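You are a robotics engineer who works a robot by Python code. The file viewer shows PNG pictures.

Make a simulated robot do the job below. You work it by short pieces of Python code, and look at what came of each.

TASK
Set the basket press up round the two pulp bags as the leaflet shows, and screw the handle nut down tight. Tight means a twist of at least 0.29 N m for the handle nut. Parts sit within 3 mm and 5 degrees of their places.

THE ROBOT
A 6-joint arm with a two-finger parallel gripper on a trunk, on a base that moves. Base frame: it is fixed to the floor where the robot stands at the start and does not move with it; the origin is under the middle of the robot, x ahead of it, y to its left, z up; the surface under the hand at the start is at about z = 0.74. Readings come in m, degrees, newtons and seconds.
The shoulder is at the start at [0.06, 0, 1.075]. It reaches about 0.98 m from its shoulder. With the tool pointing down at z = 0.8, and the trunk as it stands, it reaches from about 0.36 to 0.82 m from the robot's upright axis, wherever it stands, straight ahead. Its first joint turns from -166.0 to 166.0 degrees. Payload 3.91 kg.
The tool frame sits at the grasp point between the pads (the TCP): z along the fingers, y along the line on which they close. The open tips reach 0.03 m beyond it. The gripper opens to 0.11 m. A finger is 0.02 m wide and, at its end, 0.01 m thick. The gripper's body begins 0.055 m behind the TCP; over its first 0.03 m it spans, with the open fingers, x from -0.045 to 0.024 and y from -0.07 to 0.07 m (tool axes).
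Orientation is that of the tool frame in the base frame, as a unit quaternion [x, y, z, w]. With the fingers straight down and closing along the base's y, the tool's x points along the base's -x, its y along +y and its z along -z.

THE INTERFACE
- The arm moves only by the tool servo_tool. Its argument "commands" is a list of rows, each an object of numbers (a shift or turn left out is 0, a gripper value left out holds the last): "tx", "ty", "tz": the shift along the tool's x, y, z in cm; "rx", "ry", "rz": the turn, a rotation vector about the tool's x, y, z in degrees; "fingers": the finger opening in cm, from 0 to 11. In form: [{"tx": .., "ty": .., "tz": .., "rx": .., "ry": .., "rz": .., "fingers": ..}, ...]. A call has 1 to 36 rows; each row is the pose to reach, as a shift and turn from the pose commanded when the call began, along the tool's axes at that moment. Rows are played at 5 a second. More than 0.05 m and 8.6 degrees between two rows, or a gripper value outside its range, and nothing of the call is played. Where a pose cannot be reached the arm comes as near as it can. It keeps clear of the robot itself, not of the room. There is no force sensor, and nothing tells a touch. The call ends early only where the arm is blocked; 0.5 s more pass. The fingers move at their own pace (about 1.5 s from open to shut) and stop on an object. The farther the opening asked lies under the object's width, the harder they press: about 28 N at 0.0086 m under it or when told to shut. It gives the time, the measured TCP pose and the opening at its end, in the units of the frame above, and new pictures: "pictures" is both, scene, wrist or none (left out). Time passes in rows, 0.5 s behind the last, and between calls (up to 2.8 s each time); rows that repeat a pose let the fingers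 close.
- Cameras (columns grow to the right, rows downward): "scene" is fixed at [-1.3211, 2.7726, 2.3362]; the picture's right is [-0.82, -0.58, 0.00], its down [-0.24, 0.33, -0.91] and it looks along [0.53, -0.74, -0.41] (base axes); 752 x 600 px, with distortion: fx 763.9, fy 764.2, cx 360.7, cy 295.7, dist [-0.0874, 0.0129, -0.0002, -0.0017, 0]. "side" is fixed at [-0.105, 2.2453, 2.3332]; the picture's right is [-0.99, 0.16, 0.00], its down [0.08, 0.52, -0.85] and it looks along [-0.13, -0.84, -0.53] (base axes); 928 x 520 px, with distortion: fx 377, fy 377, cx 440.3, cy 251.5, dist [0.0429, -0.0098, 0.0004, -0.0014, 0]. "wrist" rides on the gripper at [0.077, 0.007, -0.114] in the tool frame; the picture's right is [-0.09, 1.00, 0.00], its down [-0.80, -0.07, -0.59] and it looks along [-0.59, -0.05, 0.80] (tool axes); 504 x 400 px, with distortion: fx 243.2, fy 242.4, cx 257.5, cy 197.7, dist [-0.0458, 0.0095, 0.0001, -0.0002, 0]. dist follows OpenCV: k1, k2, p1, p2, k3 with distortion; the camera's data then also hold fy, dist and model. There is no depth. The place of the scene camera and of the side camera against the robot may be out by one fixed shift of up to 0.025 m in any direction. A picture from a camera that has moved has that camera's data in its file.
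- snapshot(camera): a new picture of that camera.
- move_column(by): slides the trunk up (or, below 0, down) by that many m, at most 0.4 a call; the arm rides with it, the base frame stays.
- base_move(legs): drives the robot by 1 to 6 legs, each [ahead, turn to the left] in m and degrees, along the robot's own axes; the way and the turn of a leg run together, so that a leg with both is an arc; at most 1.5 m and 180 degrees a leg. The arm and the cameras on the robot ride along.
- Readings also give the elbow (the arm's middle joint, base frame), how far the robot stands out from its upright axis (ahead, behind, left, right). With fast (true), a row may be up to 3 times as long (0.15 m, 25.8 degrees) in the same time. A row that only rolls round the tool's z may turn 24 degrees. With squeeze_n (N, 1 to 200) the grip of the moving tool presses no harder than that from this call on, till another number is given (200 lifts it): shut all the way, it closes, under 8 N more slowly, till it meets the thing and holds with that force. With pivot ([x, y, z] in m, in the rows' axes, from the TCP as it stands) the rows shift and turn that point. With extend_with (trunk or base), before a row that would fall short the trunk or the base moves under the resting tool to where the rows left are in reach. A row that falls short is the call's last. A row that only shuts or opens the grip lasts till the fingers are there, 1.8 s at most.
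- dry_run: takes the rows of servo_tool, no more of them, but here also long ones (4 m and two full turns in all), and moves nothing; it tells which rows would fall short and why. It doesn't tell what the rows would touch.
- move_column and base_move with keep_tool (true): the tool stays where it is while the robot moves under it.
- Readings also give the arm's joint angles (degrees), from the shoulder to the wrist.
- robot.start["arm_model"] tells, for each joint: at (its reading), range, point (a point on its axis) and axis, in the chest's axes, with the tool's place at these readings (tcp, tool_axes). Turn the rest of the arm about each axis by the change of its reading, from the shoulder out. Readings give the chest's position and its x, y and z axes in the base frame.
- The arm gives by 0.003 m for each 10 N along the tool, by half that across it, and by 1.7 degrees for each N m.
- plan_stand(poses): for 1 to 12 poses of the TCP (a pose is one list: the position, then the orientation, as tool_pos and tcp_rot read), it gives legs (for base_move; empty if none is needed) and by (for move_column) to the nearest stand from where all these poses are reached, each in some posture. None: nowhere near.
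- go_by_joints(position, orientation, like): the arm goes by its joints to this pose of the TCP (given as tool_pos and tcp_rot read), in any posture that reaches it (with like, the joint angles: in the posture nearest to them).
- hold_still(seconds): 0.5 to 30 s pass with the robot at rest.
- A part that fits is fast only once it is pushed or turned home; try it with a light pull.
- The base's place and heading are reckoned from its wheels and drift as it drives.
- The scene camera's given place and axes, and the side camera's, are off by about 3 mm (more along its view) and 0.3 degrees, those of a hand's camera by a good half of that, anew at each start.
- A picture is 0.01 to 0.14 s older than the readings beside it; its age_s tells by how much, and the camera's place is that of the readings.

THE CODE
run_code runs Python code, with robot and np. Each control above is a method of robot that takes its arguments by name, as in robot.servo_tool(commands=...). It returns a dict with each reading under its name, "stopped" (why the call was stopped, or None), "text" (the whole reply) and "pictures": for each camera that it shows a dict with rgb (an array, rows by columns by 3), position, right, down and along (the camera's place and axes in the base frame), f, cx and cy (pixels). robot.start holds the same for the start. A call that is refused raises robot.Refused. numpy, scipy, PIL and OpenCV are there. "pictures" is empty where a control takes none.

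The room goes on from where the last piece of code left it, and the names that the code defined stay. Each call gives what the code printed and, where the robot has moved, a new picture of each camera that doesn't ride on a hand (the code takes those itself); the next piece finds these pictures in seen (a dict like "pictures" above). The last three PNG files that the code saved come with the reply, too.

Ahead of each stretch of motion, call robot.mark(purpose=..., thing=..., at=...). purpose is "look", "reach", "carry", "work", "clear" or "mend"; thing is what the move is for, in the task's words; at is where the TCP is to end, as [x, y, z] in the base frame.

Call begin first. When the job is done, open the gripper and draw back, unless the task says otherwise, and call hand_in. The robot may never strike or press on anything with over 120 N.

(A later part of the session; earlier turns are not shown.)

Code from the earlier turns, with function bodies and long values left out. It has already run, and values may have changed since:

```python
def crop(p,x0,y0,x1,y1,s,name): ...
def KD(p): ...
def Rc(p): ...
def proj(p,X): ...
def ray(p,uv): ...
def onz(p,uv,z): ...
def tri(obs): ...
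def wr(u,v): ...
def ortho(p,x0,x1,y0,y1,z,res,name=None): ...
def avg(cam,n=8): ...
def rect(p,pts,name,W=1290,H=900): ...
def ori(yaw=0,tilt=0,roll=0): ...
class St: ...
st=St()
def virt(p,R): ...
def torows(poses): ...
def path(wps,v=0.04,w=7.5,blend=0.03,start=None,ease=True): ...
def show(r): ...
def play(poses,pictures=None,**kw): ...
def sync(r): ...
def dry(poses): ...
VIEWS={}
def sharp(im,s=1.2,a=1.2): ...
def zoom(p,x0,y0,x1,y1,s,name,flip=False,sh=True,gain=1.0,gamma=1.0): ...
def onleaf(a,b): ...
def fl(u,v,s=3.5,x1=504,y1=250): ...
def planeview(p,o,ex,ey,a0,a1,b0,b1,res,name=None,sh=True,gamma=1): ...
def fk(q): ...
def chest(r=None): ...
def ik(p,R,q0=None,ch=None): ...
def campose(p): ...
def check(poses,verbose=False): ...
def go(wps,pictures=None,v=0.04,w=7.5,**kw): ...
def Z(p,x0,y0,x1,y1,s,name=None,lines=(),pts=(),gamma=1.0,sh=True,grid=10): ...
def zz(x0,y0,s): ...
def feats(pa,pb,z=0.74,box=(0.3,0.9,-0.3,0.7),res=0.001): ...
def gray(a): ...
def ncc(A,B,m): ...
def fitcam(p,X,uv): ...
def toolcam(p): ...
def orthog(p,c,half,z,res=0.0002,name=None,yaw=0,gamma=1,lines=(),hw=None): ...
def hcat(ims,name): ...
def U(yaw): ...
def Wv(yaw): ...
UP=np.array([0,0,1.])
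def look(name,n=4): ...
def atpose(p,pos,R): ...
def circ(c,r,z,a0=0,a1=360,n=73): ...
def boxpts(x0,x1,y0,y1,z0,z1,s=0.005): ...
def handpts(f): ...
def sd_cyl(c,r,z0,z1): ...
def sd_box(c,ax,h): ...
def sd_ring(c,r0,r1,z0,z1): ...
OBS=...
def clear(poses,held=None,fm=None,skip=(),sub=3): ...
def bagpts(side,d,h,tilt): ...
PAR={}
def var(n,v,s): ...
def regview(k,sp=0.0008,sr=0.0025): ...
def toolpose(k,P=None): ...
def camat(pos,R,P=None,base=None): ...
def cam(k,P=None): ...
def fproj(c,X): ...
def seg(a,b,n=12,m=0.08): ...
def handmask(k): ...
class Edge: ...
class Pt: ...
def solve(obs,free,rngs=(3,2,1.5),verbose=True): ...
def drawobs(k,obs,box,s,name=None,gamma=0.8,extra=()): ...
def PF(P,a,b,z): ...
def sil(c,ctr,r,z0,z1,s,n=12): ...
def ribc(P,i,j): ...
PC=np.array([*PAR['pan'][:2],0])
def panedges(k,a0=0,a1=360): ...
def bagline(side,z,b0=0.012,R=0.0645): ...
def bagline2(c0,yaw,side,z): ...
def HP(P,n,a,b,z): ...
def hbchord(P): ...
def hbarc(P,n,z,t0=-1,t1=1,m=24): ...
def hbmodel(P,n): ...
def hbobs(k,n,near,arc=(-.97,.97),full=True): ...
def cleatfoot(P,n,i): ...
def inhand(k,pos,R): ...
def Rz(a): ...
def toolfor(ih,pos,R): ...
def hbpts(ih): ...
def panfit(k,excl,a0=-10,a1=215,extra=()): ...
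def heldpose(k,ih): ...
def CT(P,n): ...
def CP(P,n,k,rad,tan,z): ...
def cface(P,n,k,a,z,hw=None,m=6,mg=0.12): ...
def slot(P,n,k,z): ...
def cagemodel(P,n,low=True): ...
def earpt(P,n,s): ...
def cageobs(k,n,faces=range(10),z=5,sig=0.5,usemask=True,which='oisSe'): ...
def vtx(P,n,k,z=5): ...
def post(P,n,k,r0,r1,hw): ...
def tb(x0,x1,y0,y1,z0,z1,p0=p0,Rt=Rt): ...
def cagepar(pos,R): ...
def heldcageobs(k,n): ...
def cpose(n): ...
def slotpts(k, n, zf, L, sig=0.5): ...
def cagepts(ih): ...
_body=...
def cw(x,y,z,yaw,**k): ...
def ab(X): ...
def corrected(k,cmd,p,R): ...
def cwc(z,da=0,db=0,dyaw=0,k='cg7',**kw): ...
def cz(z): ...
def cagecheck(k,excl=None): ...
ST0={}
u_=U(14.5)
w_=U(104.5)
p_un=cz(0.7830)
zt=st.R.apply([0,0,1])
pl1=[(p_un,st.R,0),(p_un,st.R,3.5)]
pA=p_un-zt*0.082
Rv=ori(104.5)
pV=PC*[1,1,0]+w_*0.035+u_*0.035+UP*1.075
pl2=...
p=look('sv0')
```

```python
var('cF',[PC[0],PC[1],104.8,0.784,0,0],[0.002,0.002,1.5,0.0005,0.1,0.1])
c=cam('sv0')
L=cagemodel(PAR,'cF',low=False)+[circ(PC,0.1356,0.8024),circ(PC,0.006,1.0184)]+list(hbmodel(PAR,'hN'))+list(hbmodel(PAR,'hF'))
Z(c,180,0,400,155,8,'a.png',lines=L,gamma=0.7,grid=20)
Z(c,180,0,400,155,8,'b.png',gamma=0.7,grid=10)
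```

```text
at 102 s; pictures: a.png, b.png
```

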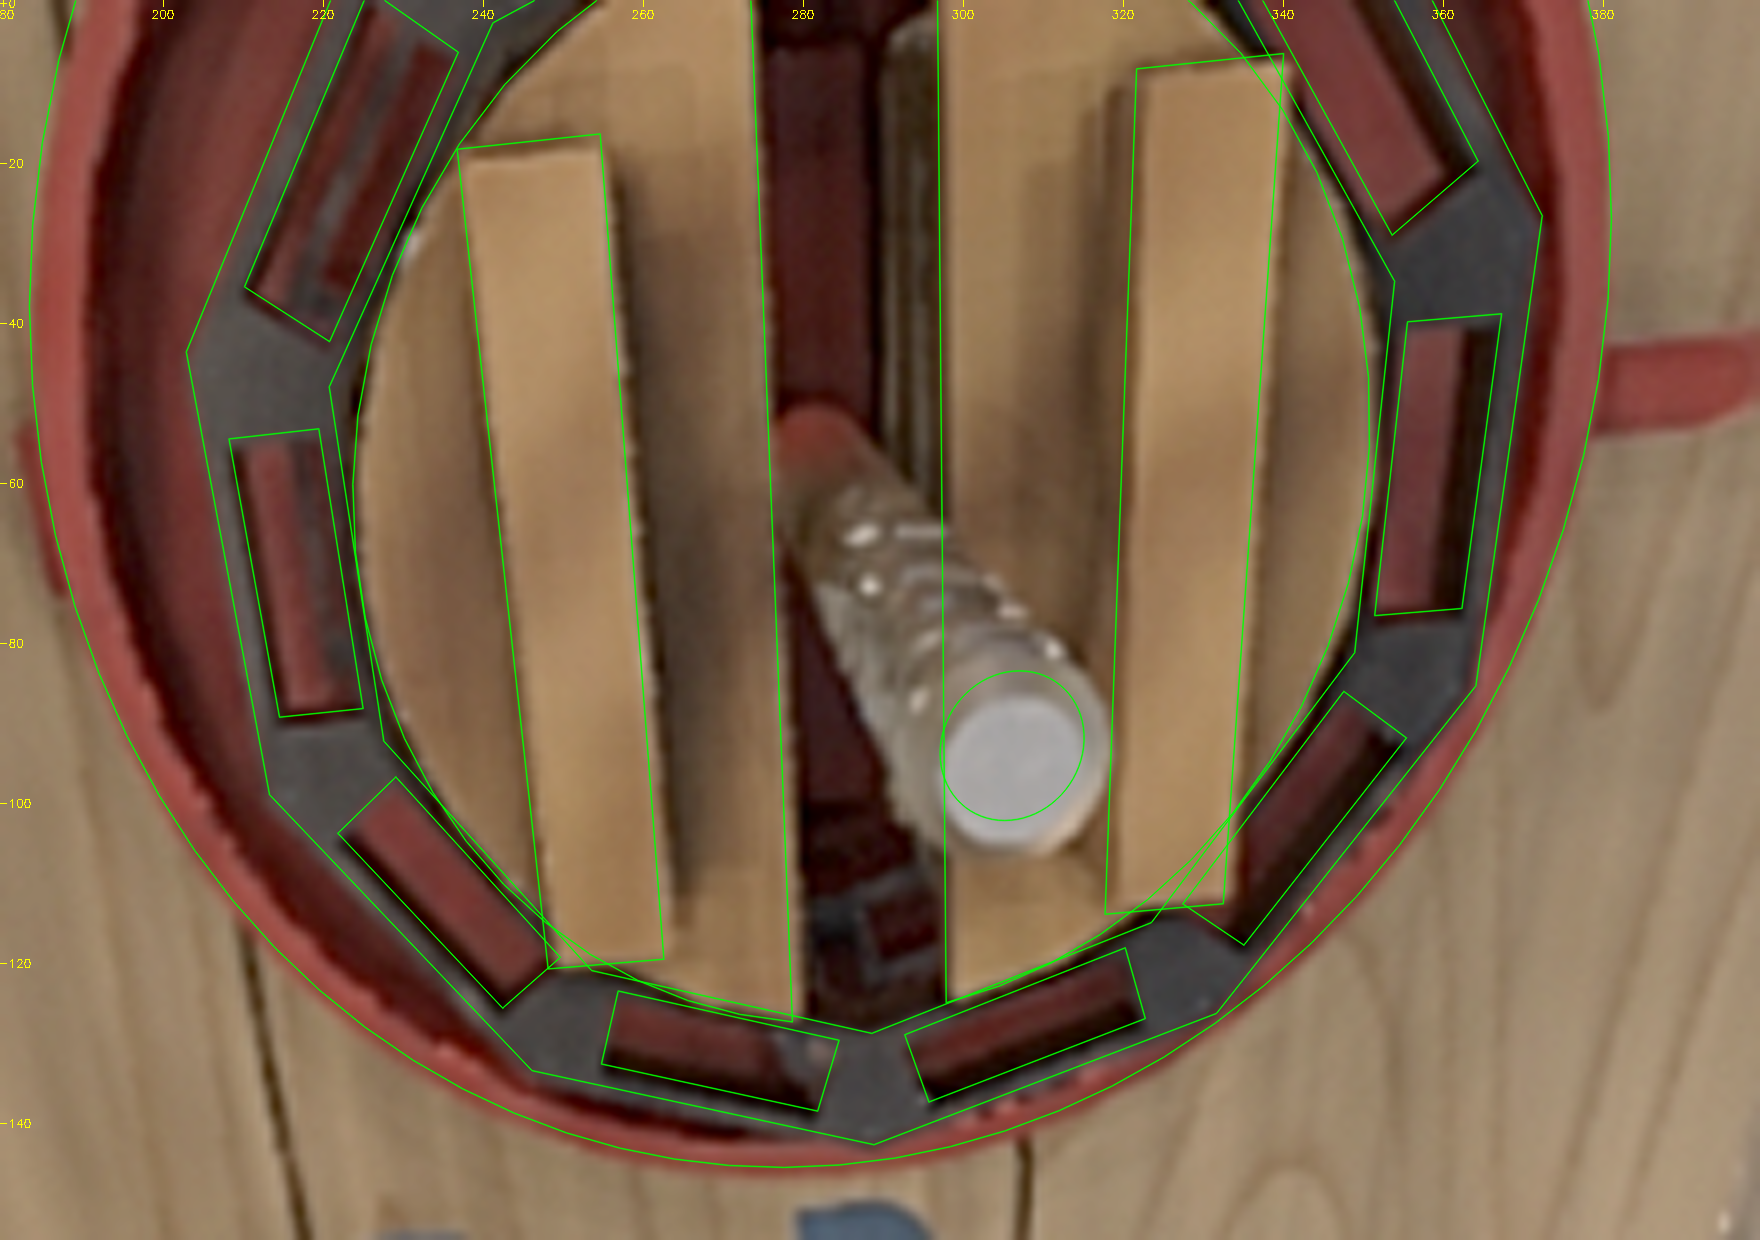

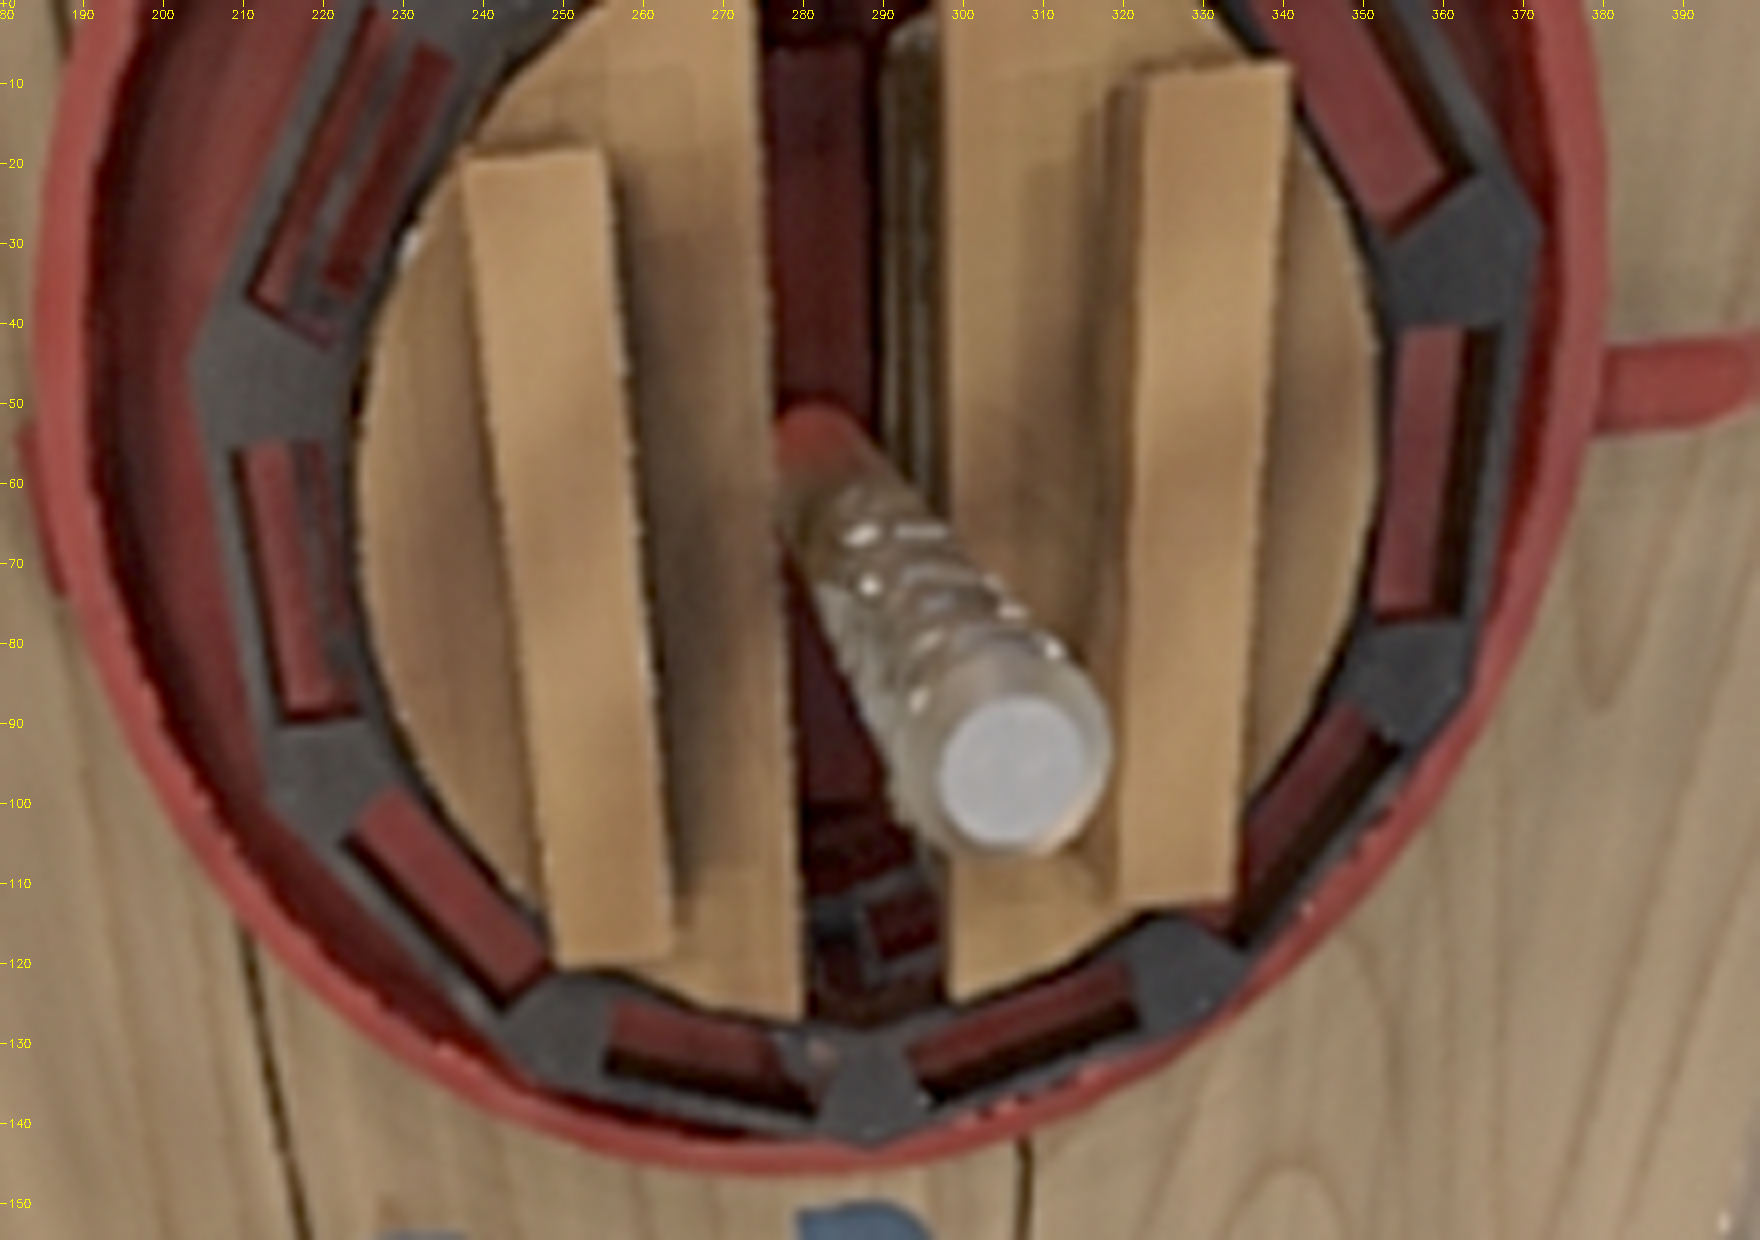

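```python
k='sv0'
def P8(x,y): return (180+(x+.5)/8-.5,(y+.5)/8-.5)
def rodtop(k,sig=0.4): return Edge(k,lambda P,c:circ(P['pan'],P['rodt'][0],P['rod'][1],0,360,25),name='rodtop',sig=sig,thr=3)
var('rodt',[0.0058],0.0005)
o=[Edge(k,lambda P,c:circ(P['pan'],P['rim'][0],P['rim'][2],0,360,70),name='out',sig=0.7),rodtop(k)]
def cleatobs(k,n,sig=0.5,which=(0,1,2,3)):
    o=[]
    for i in which:
        o.append(Edge(k,lambda P,c,i=i:seg(hbmodel(P,n)[1][i],hbmodel(P,n)[1][i+1],4 if i%2==0 else 10,0.2 if i%2==0 else 0.06),name=n+'c%d'%i,sig=sig,thr=4))
    return o
def chordobs(k,n,sig=0.5): 
    return [Edge(k,lambda P,c:seg(hbmodel(P,n)[0][-2],hbmodel(P,n)[0][0],16),name=n+'chord',sig=sig,thr=5,excl=[[(275,45),(325,70),(325,112),(275,112)]])]
solve(o,['v_'+k,'rodt'],rngs=(4,3,2),verbose=2)
# slot corners by hand
cn={}
c=cam(k)
hand=[(232,450),(326,437),(280,726),(362,716),(340,843),(400,783),(503,1012),(556,968),(617,998),(602,1072),(815,1119),(838,1043),(903,1044),(927,1106),(1143,1026),(1127,955),(1243,950),(1404,743),(1347,697),(1374,622),(1461,617),(1503,323),(1405,326),(1391,240),(1477,172),(246,299),(331,350),(458,60)]
allc=[(f,j) for f in range(10) for j in range(4)]
op=[]
for q in hand:
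    uv=np.array(P8(*q)); d=[np.linalg.norm(fproj(c,slot(PAR,'cF',f,PAR['cg'][5])[j:j+1])[0]-uv) for f,j in allc]; f,j=allc[int(np.argmin(d))]
    op.append(Pt(k,lambda P,c,f=f,j=j:slot(P,'cF',f,P['cg'][5])[j],uv,0.6,name='c%d%d'%(f,j)))
for n in('hN','hF'): var(n,PAR[n],[0.002,0.002,2,0.001])
ob=cleatobs(k,'hN')+cleatobs(k,'hF')+chordobs(k,'hN')+chordobs(k,'hF')
solve(o+op+ob,['v_'+k,'cF','hN','hF'],rngs=(2,1.5),verbose=1)
print('cage',ab(np.r_[PAR['cF'][:2],PAR['cF'][3]]),PAR['cF'][2]); print('hN',ab(np.r_[PAR['hN'][:2],PAR['hN'][3]]),'hF',ab(np.r_[PAR['hF'][:2],PAR['hF'][3]]))
print('true-cmd',((toolpose(k)[0]-st.p)*1000).round(1),(toolpose(k)[1]*st.R.inv()).as_rotvec(degrees=True).round(2))
drawobs(k,o+op+ob,(180,0,400,155),8,'a.png',extra=cagemodel(PAR,'cF',low=False))
```

```text
v_sv0 [ 0.0017 -0.0014 -0.0006 -0.0017  0.0033  0.001 ] +- [0.0002 0.0002 0.0005 0.0012 0.0009 0.0025]
rodt [0.0069] +- [0.0001]
   sv0 out 37 mean 0.01 rms 0.29
   sv0 rodtop 22 mean 0.10 rms 0.68
v_sv0 [ 0.0017 -0.0015 -0.0004 -0.0015  0.0035  0.001 ] +- [0.0002 0.0002 0.0003 0.0012 0.0008 0.0024]
cF [  0.5377   0.3005 104.874    0.784    0.0006   0.0067] +- [0.0002 0.0003 0.1688 0.0004 0.0982 0.0988]
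hN [  0.5376   0.3003 195.4386   0.8801] +- [0.0002 0.0003 0.2566 0.0007]
hF [ 0.5379  0.3014 15.1595  0.8812] +- [0.0002 0.0003 0.2339 0.0008]
cage [ -1.   -0.6 784. ] 104.87400819282978
hN [ -1.2  -0.4 880.1] hF [ -0.2  -1.  881.2]
true-cmd [ 1.  -2.  -0.3] [-0.2   0.07  0.08]
at 102 s; pictures: a.png
```

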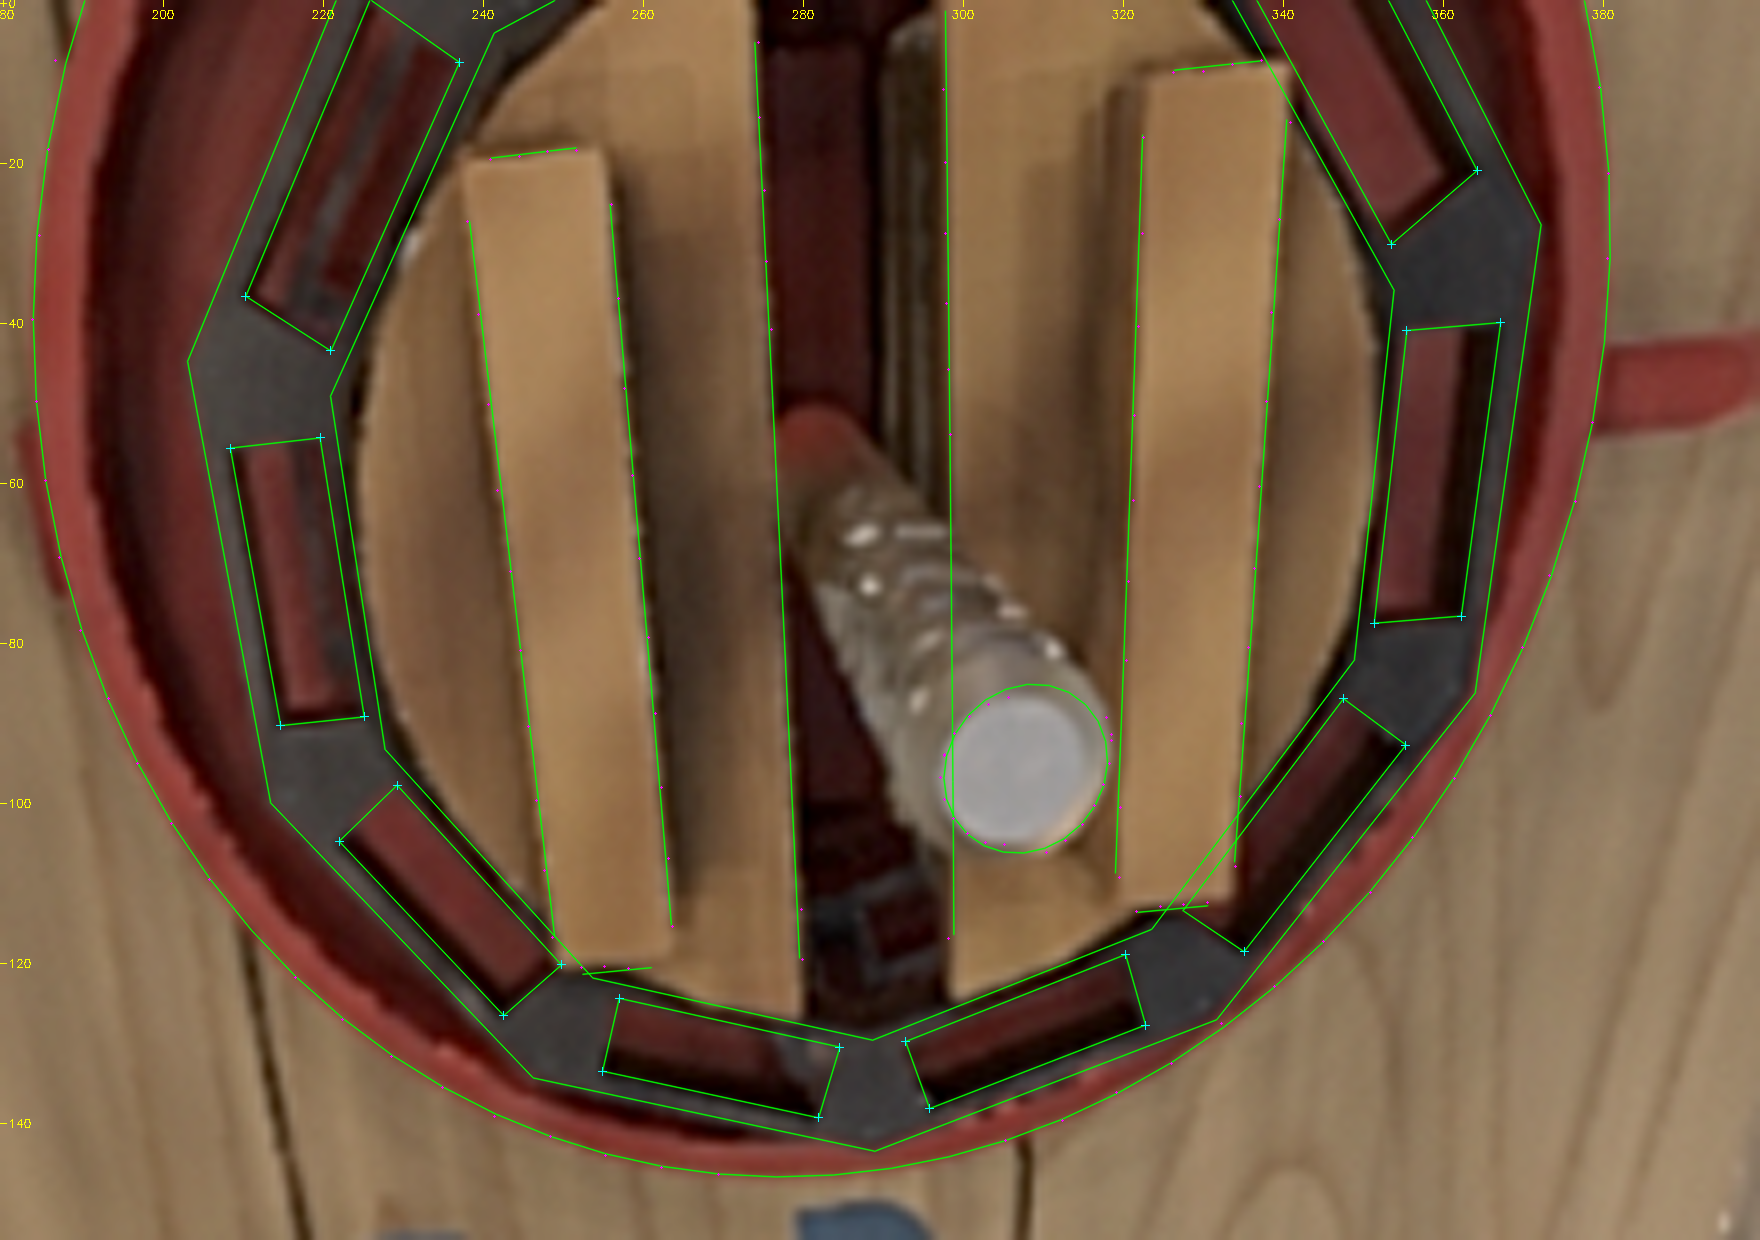

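```python
o=[o[0],Pt(k,lambda P,c:np.r_[P['pan'][:2],P['rod'][1]],P8(1013,770),0.4,'rodtop')]
solve(o+op+ob,['v_'+k,'cF','hN','hF'],rngs=(2,1.5),verbose=1)
print('cage',ab(np.r_[PAR['cF'][:2],PAR['cF'][3]]),PAR['cF'][2]); print('hN',ab(np.r_[PAR['hN'][:2],PAR['hN'][3]]),'hF',ab(np.r_[PAR['hF'][:2],PAR['hF'][3]]))
print('true-cmd',((toolpose(k)[0]-st.p)*1000).round(1),(toolpose(k)[1]*st.R.inv()).as_rotvec(degrees=True).round(2))
OBS0=o+op+ob
# leaflet panels 6,7 seen here as well
Z(cam(k),0,0,190,250,5,'a.png',gamma=1.0,grid=20)
```

```text
v_sv0 [ 0.0005 -0.0015 -0.0001 -0.0016 -0.      0.0005] +- [0.0003 0.0003 0.0004 0.0013 0.0011 0.0025]
cF [  0.5372   0.3005 104.8717   0.7841   0.0025   0.003 ] +- [0.0003 0.0003 0.1689 0.0004 0.0982 0.0988]
hN [  0.537    0.3002 195.389    0.8802] +- [0.0003 0.0003 0.259  0.0007]
hF [ 0.5373  0.3013 15.1496  0.8813] +- [0.0002 0.0003 0.233  0.0008]
cage [ -0.9  -0.1 784.1] 104.87166528413682
hN [ -1.1   0.2 880.2] hF [ -0.1  -0.3 881.3]
true-cmd [-0.2 -2.   0. ] [-0.2  -0.13  0.05]
at 102 s; pictures: a.png
```

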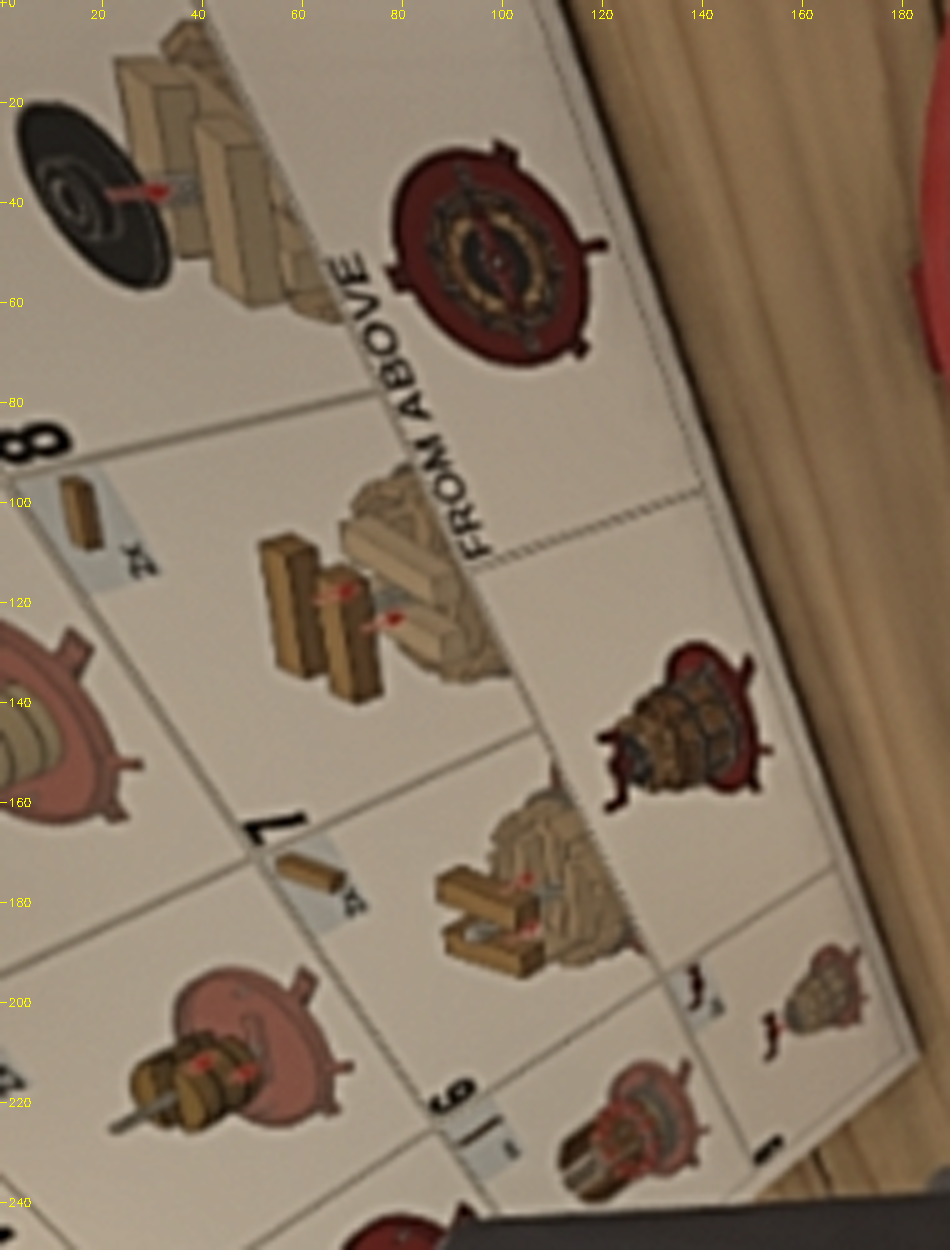

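```python
def UW(u,w,z): return u_*u+w_*w+UP*z
def uw(X): X=np.array(X); return np.round([X@u_*1000,X@w_*1000,X[2]*1000],1)
pl=path([dict(p=UW(0.655,0.26,1.06)),dict(p=UW(0.686,0.375,0.985),f=2.4)])
check(pl); clear(pl)
play(pl)
p=look('sv1'); p['open']=st.last['opening']; regview('sv1')
Z(cam('sv1'),120,0,380,250,5.5,'a.png',gamma=0.9,grid=10)
```

```text
rows 7 margin 45.1 max joint step 5.2 end [-56.  44.   0.  76.   0.  61. -49.]
clear: fing/rod 37.7@0
t 103.5 pos [0.5695, 0.5348, 0.9839] err mm [-0.8 -0.  -1.1] deg [-0.14 -0.18  0.04] open 0.0244 j [-56.1, 43.7, 0.0, 75.7, -0.4, 60.6, -48.2] stopped None
sv1 cam-cmd mm [ 0.6 -0.2  0.5] deg [-0.26 -0.22  0.04]
at 103 s; pictures: scene, side, a.png
```

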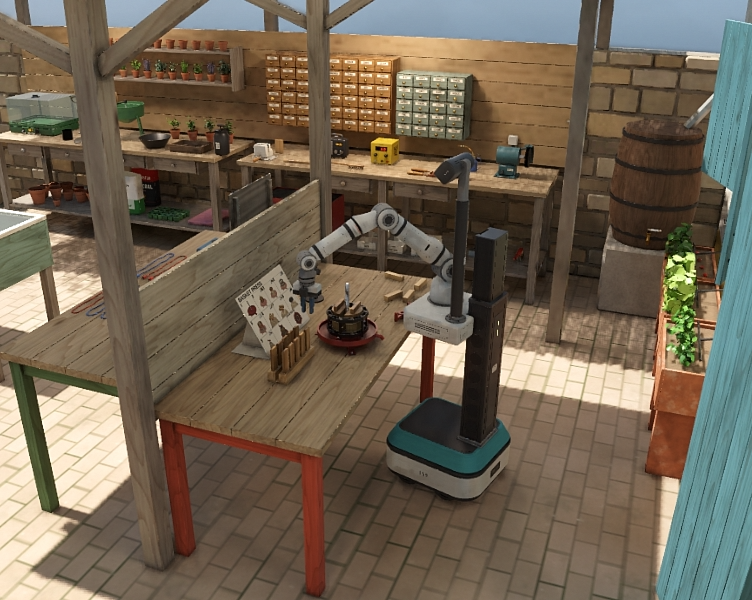

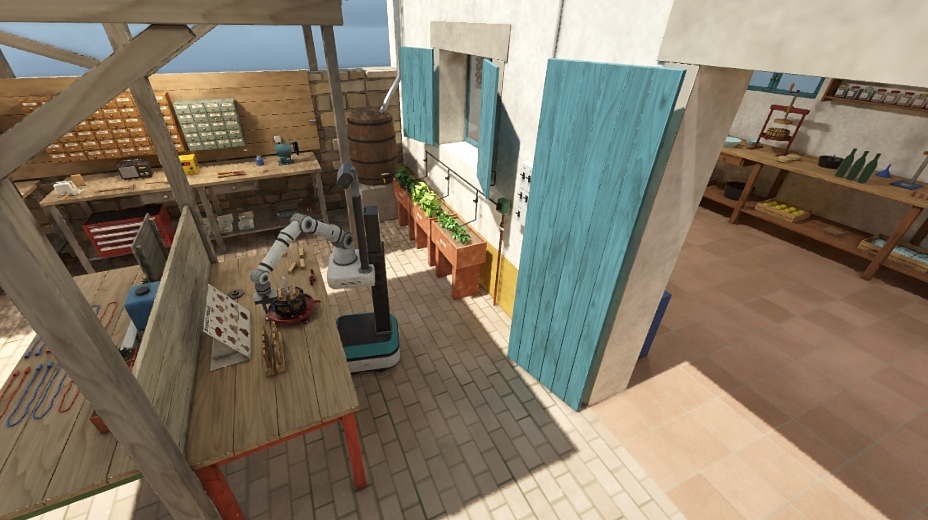

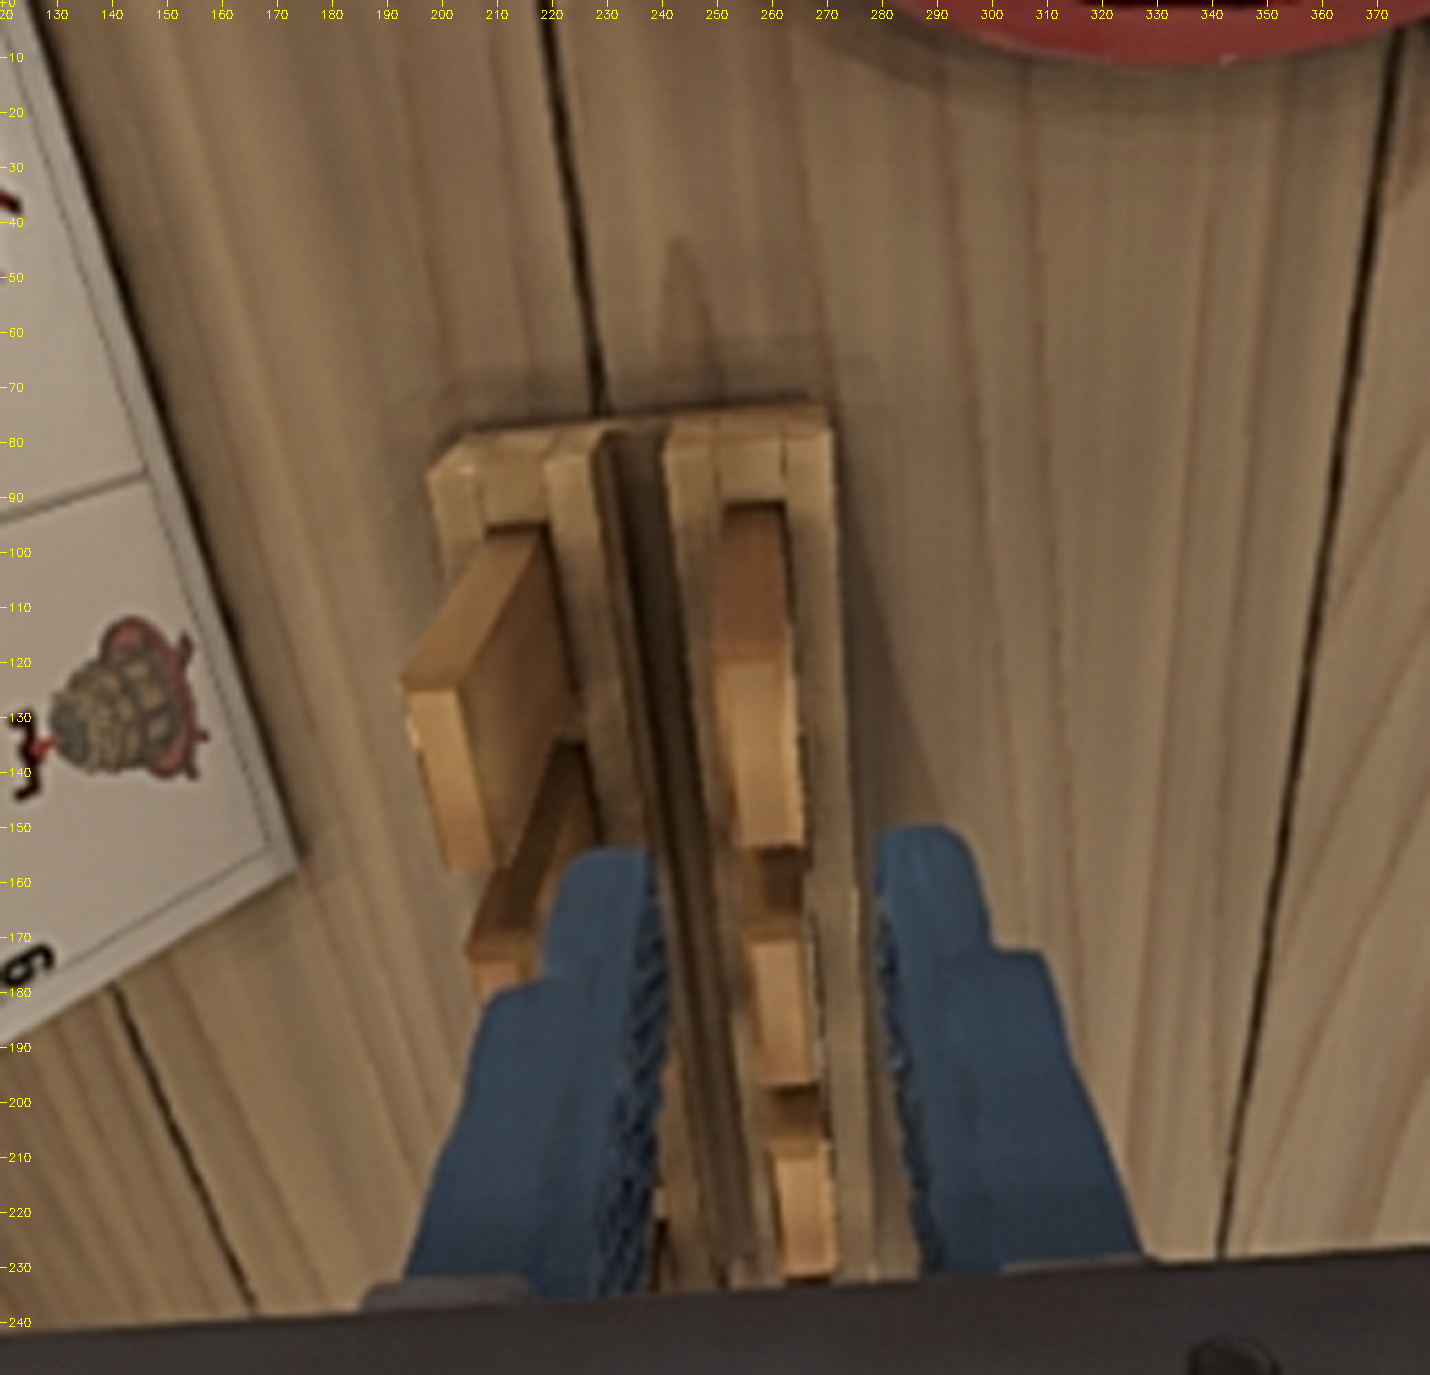

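```python
var('sd',[0.016,0.0045,0.884],[0.002,0.001,0.005])   # half width, half thickness, top z in the rack
var('rk',[0.785],[0.01])
for r_,u0 in(('N',0.688),('F',0.741)):
    for i in range(5): var('s%s%d'%(r_,i+1),[u0,0.385+0.0513*i,0,0,0],[0.004,0.006,1.0,0.3,0.3])  # u,w,yaw,lean u,lean w
def SP(P,n,a,b,dz):
    """a: across the thickness (u), b: along the width (w), dz: below the top"""
    u,w,t,lu,lw=P[n]; t=np.radians(t)
    return UW(u+a*np.cos(t)-b*np.sin(t)-dz*np.radians(lu),w+a*np.sin(t)+b*np.cos(t)-dz*np.radians(lw),P['sd'][2]-dz)
def stop_(P,n,dz=0):
    h,t,_=P['sd']; return np.array([SP(P,n,i*t,j*h,dz) for i,j in((-1,-1),(1,-1),(1,1),(-1,1),(-1,-1))])
def smodel(P,n):
    A=stop_(P,n); B=stop_(P,n,P['sd'][2]-P['rk'][0]); return [A]+[np.array([A[i],B[i]]) for i in range(4)]
SN=['s%s%d'%(r_,i+1) for r_ in 'NF' for i in range(5)]
good=[]
for k in VIEWS:
    if 'v_'+k not in PAR: continue
    c=cam(k); X=np.array([UW(0.688,0.385,0.884),UW(0.741,0.385,0.884)])
    if (((X-c['position'])@c['along'])<0.05).any(): continue
    uv=fproj(c,X); ang=np.degrees(np.arccos(((X-c['position'])@c['along'])/np.linalg.norm(X-c['position'],axis=1)))
    if (uv[:,0]>0).all() and (uv[:,0]<504).all() and (uv[:,1]>0).all() and (uv[:,1]<235).all() and ang.max()<55: good.append(k); print(k,uv.round(0).tolist(),uw(c['position']))
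```

```text
pan0 [[419.0, 170.0], [409.0, 197.0]] [ 479.2  149.3 1205.6]
pan1 [[419.0, 171.0], [409.0, 198.0]] [ 478.5  149.8 1205.4]
bagA4 [[239.0, 230.0], [211.0, 232.0]] [ 626.9  -51.6 1011. ]
hb2c [[238.0, 229.0], [206.0, 230.0]] [633.7   7.1 998.6]
hb2e [[238.0, 213.0], [209.0, 215.0]] [ 629.   -23.4 1037.7]
hb1c [[185.0, 229.0], [154.0, 231.0]] [546.1   4.6 998.8]
hb1e [[196.0, 207.0], [169.0, 209.0]] [ 553.1  -31.6 1051.2]
cg7 [[494.0, 177.0], [475.0, 209.0]] [ 519.2   69.8 1110.9]
sv0 [[234.0, 221.0], [203.0, 223.0]] [ 623.8  114.  1189.8]
sv1 [[258.0, 135.0], [202.0, 140.0]] [ 680.2  298.4 1099.5]
at 103 s; pictures: none, as the robot has not moved
```

```python
def allst(names=SN): return [L for n in names for L in smodel(PAR,n)]
a=Z(cam('pan0'),370,120,504,230,7,gamma=0.8,lines=[stop_(PAR,n) for n in SN]); b=Z(cam('pan1'),370,120,504,230,7,gamma=0.8); hcat([a,b],'a.png')
a=Z(cam('cg7'),400,115,504,230,8,gamma=0.8,lines=[stop_(PAR,n) for n in SN]); b=Z(cam('cg7'),400,115,504,230,8,gamma=0.8); hcat([a,b],'b.png')
a=Z(cam('sv1'),185,65,285,240,7,gamma=0.9,lines=allst(['sN1','sN2','sN3','sF1','sF2'])); b=Z(cam('sv1'),185,65,285,240,7,gamma=0.9); hcat([a,b],'c.png')
```

```text
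at 103 s; pictures: a.png, b.png, c.png
```

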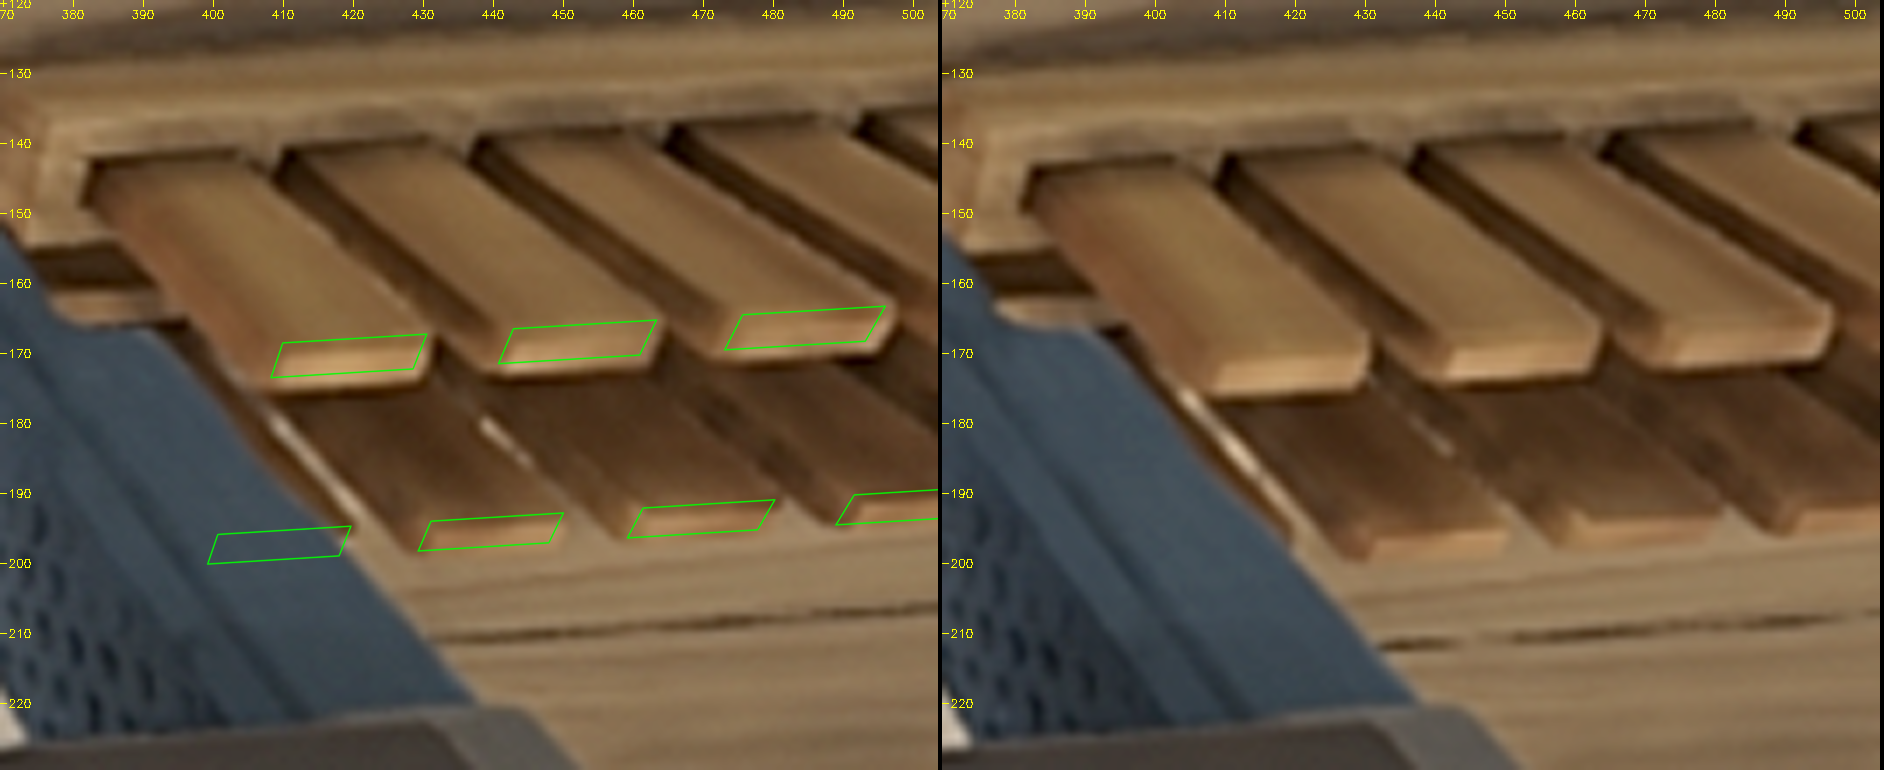

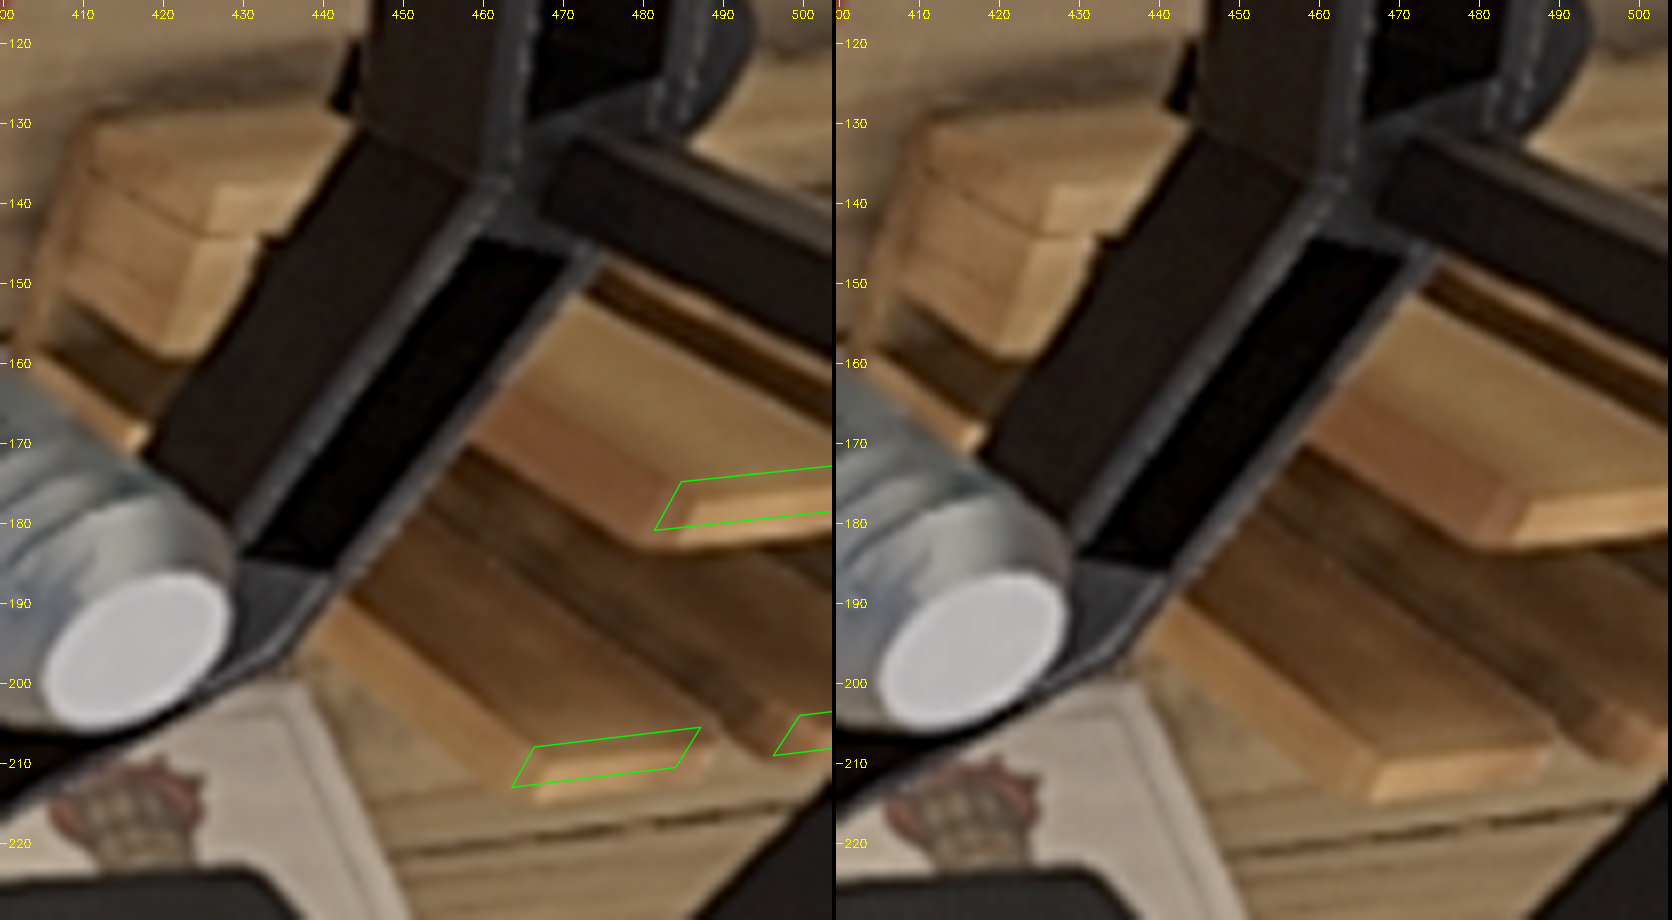

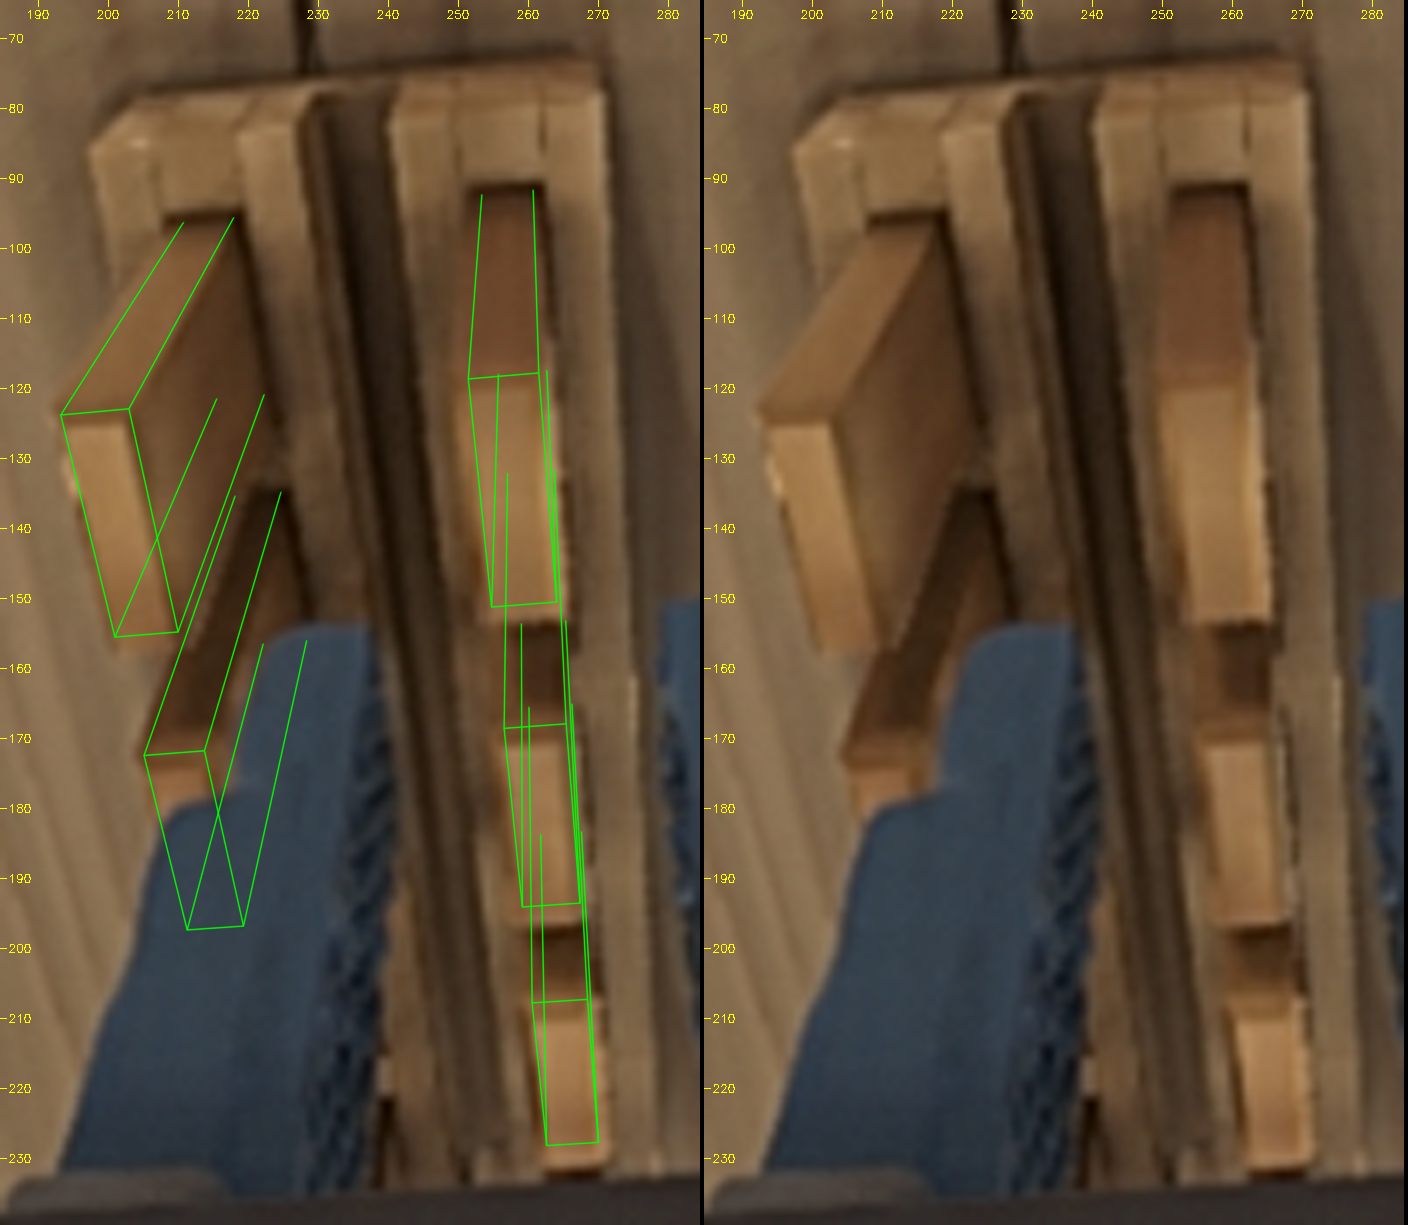

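```python
a=Z(cam('sv1'),187,88,232,163,16,gamma=0.9,sh=False,grid=5); b=Z(cam('sv1'),240,85,275,160,16,gamma=0.9,sh=False,grid=5); hcat([a,b],'a.png')
b=Z(cam('sv1'),245,160,280,235,16,gamma=0.9,sh=False,grid=5); a=Z(cam('pan0'),398,155,470,205,16,gamma=0.8,sh=False,grid=5); hcat([a,b],'b.png')
```

```text
at 103 s; pictures: a.png, b.png
```

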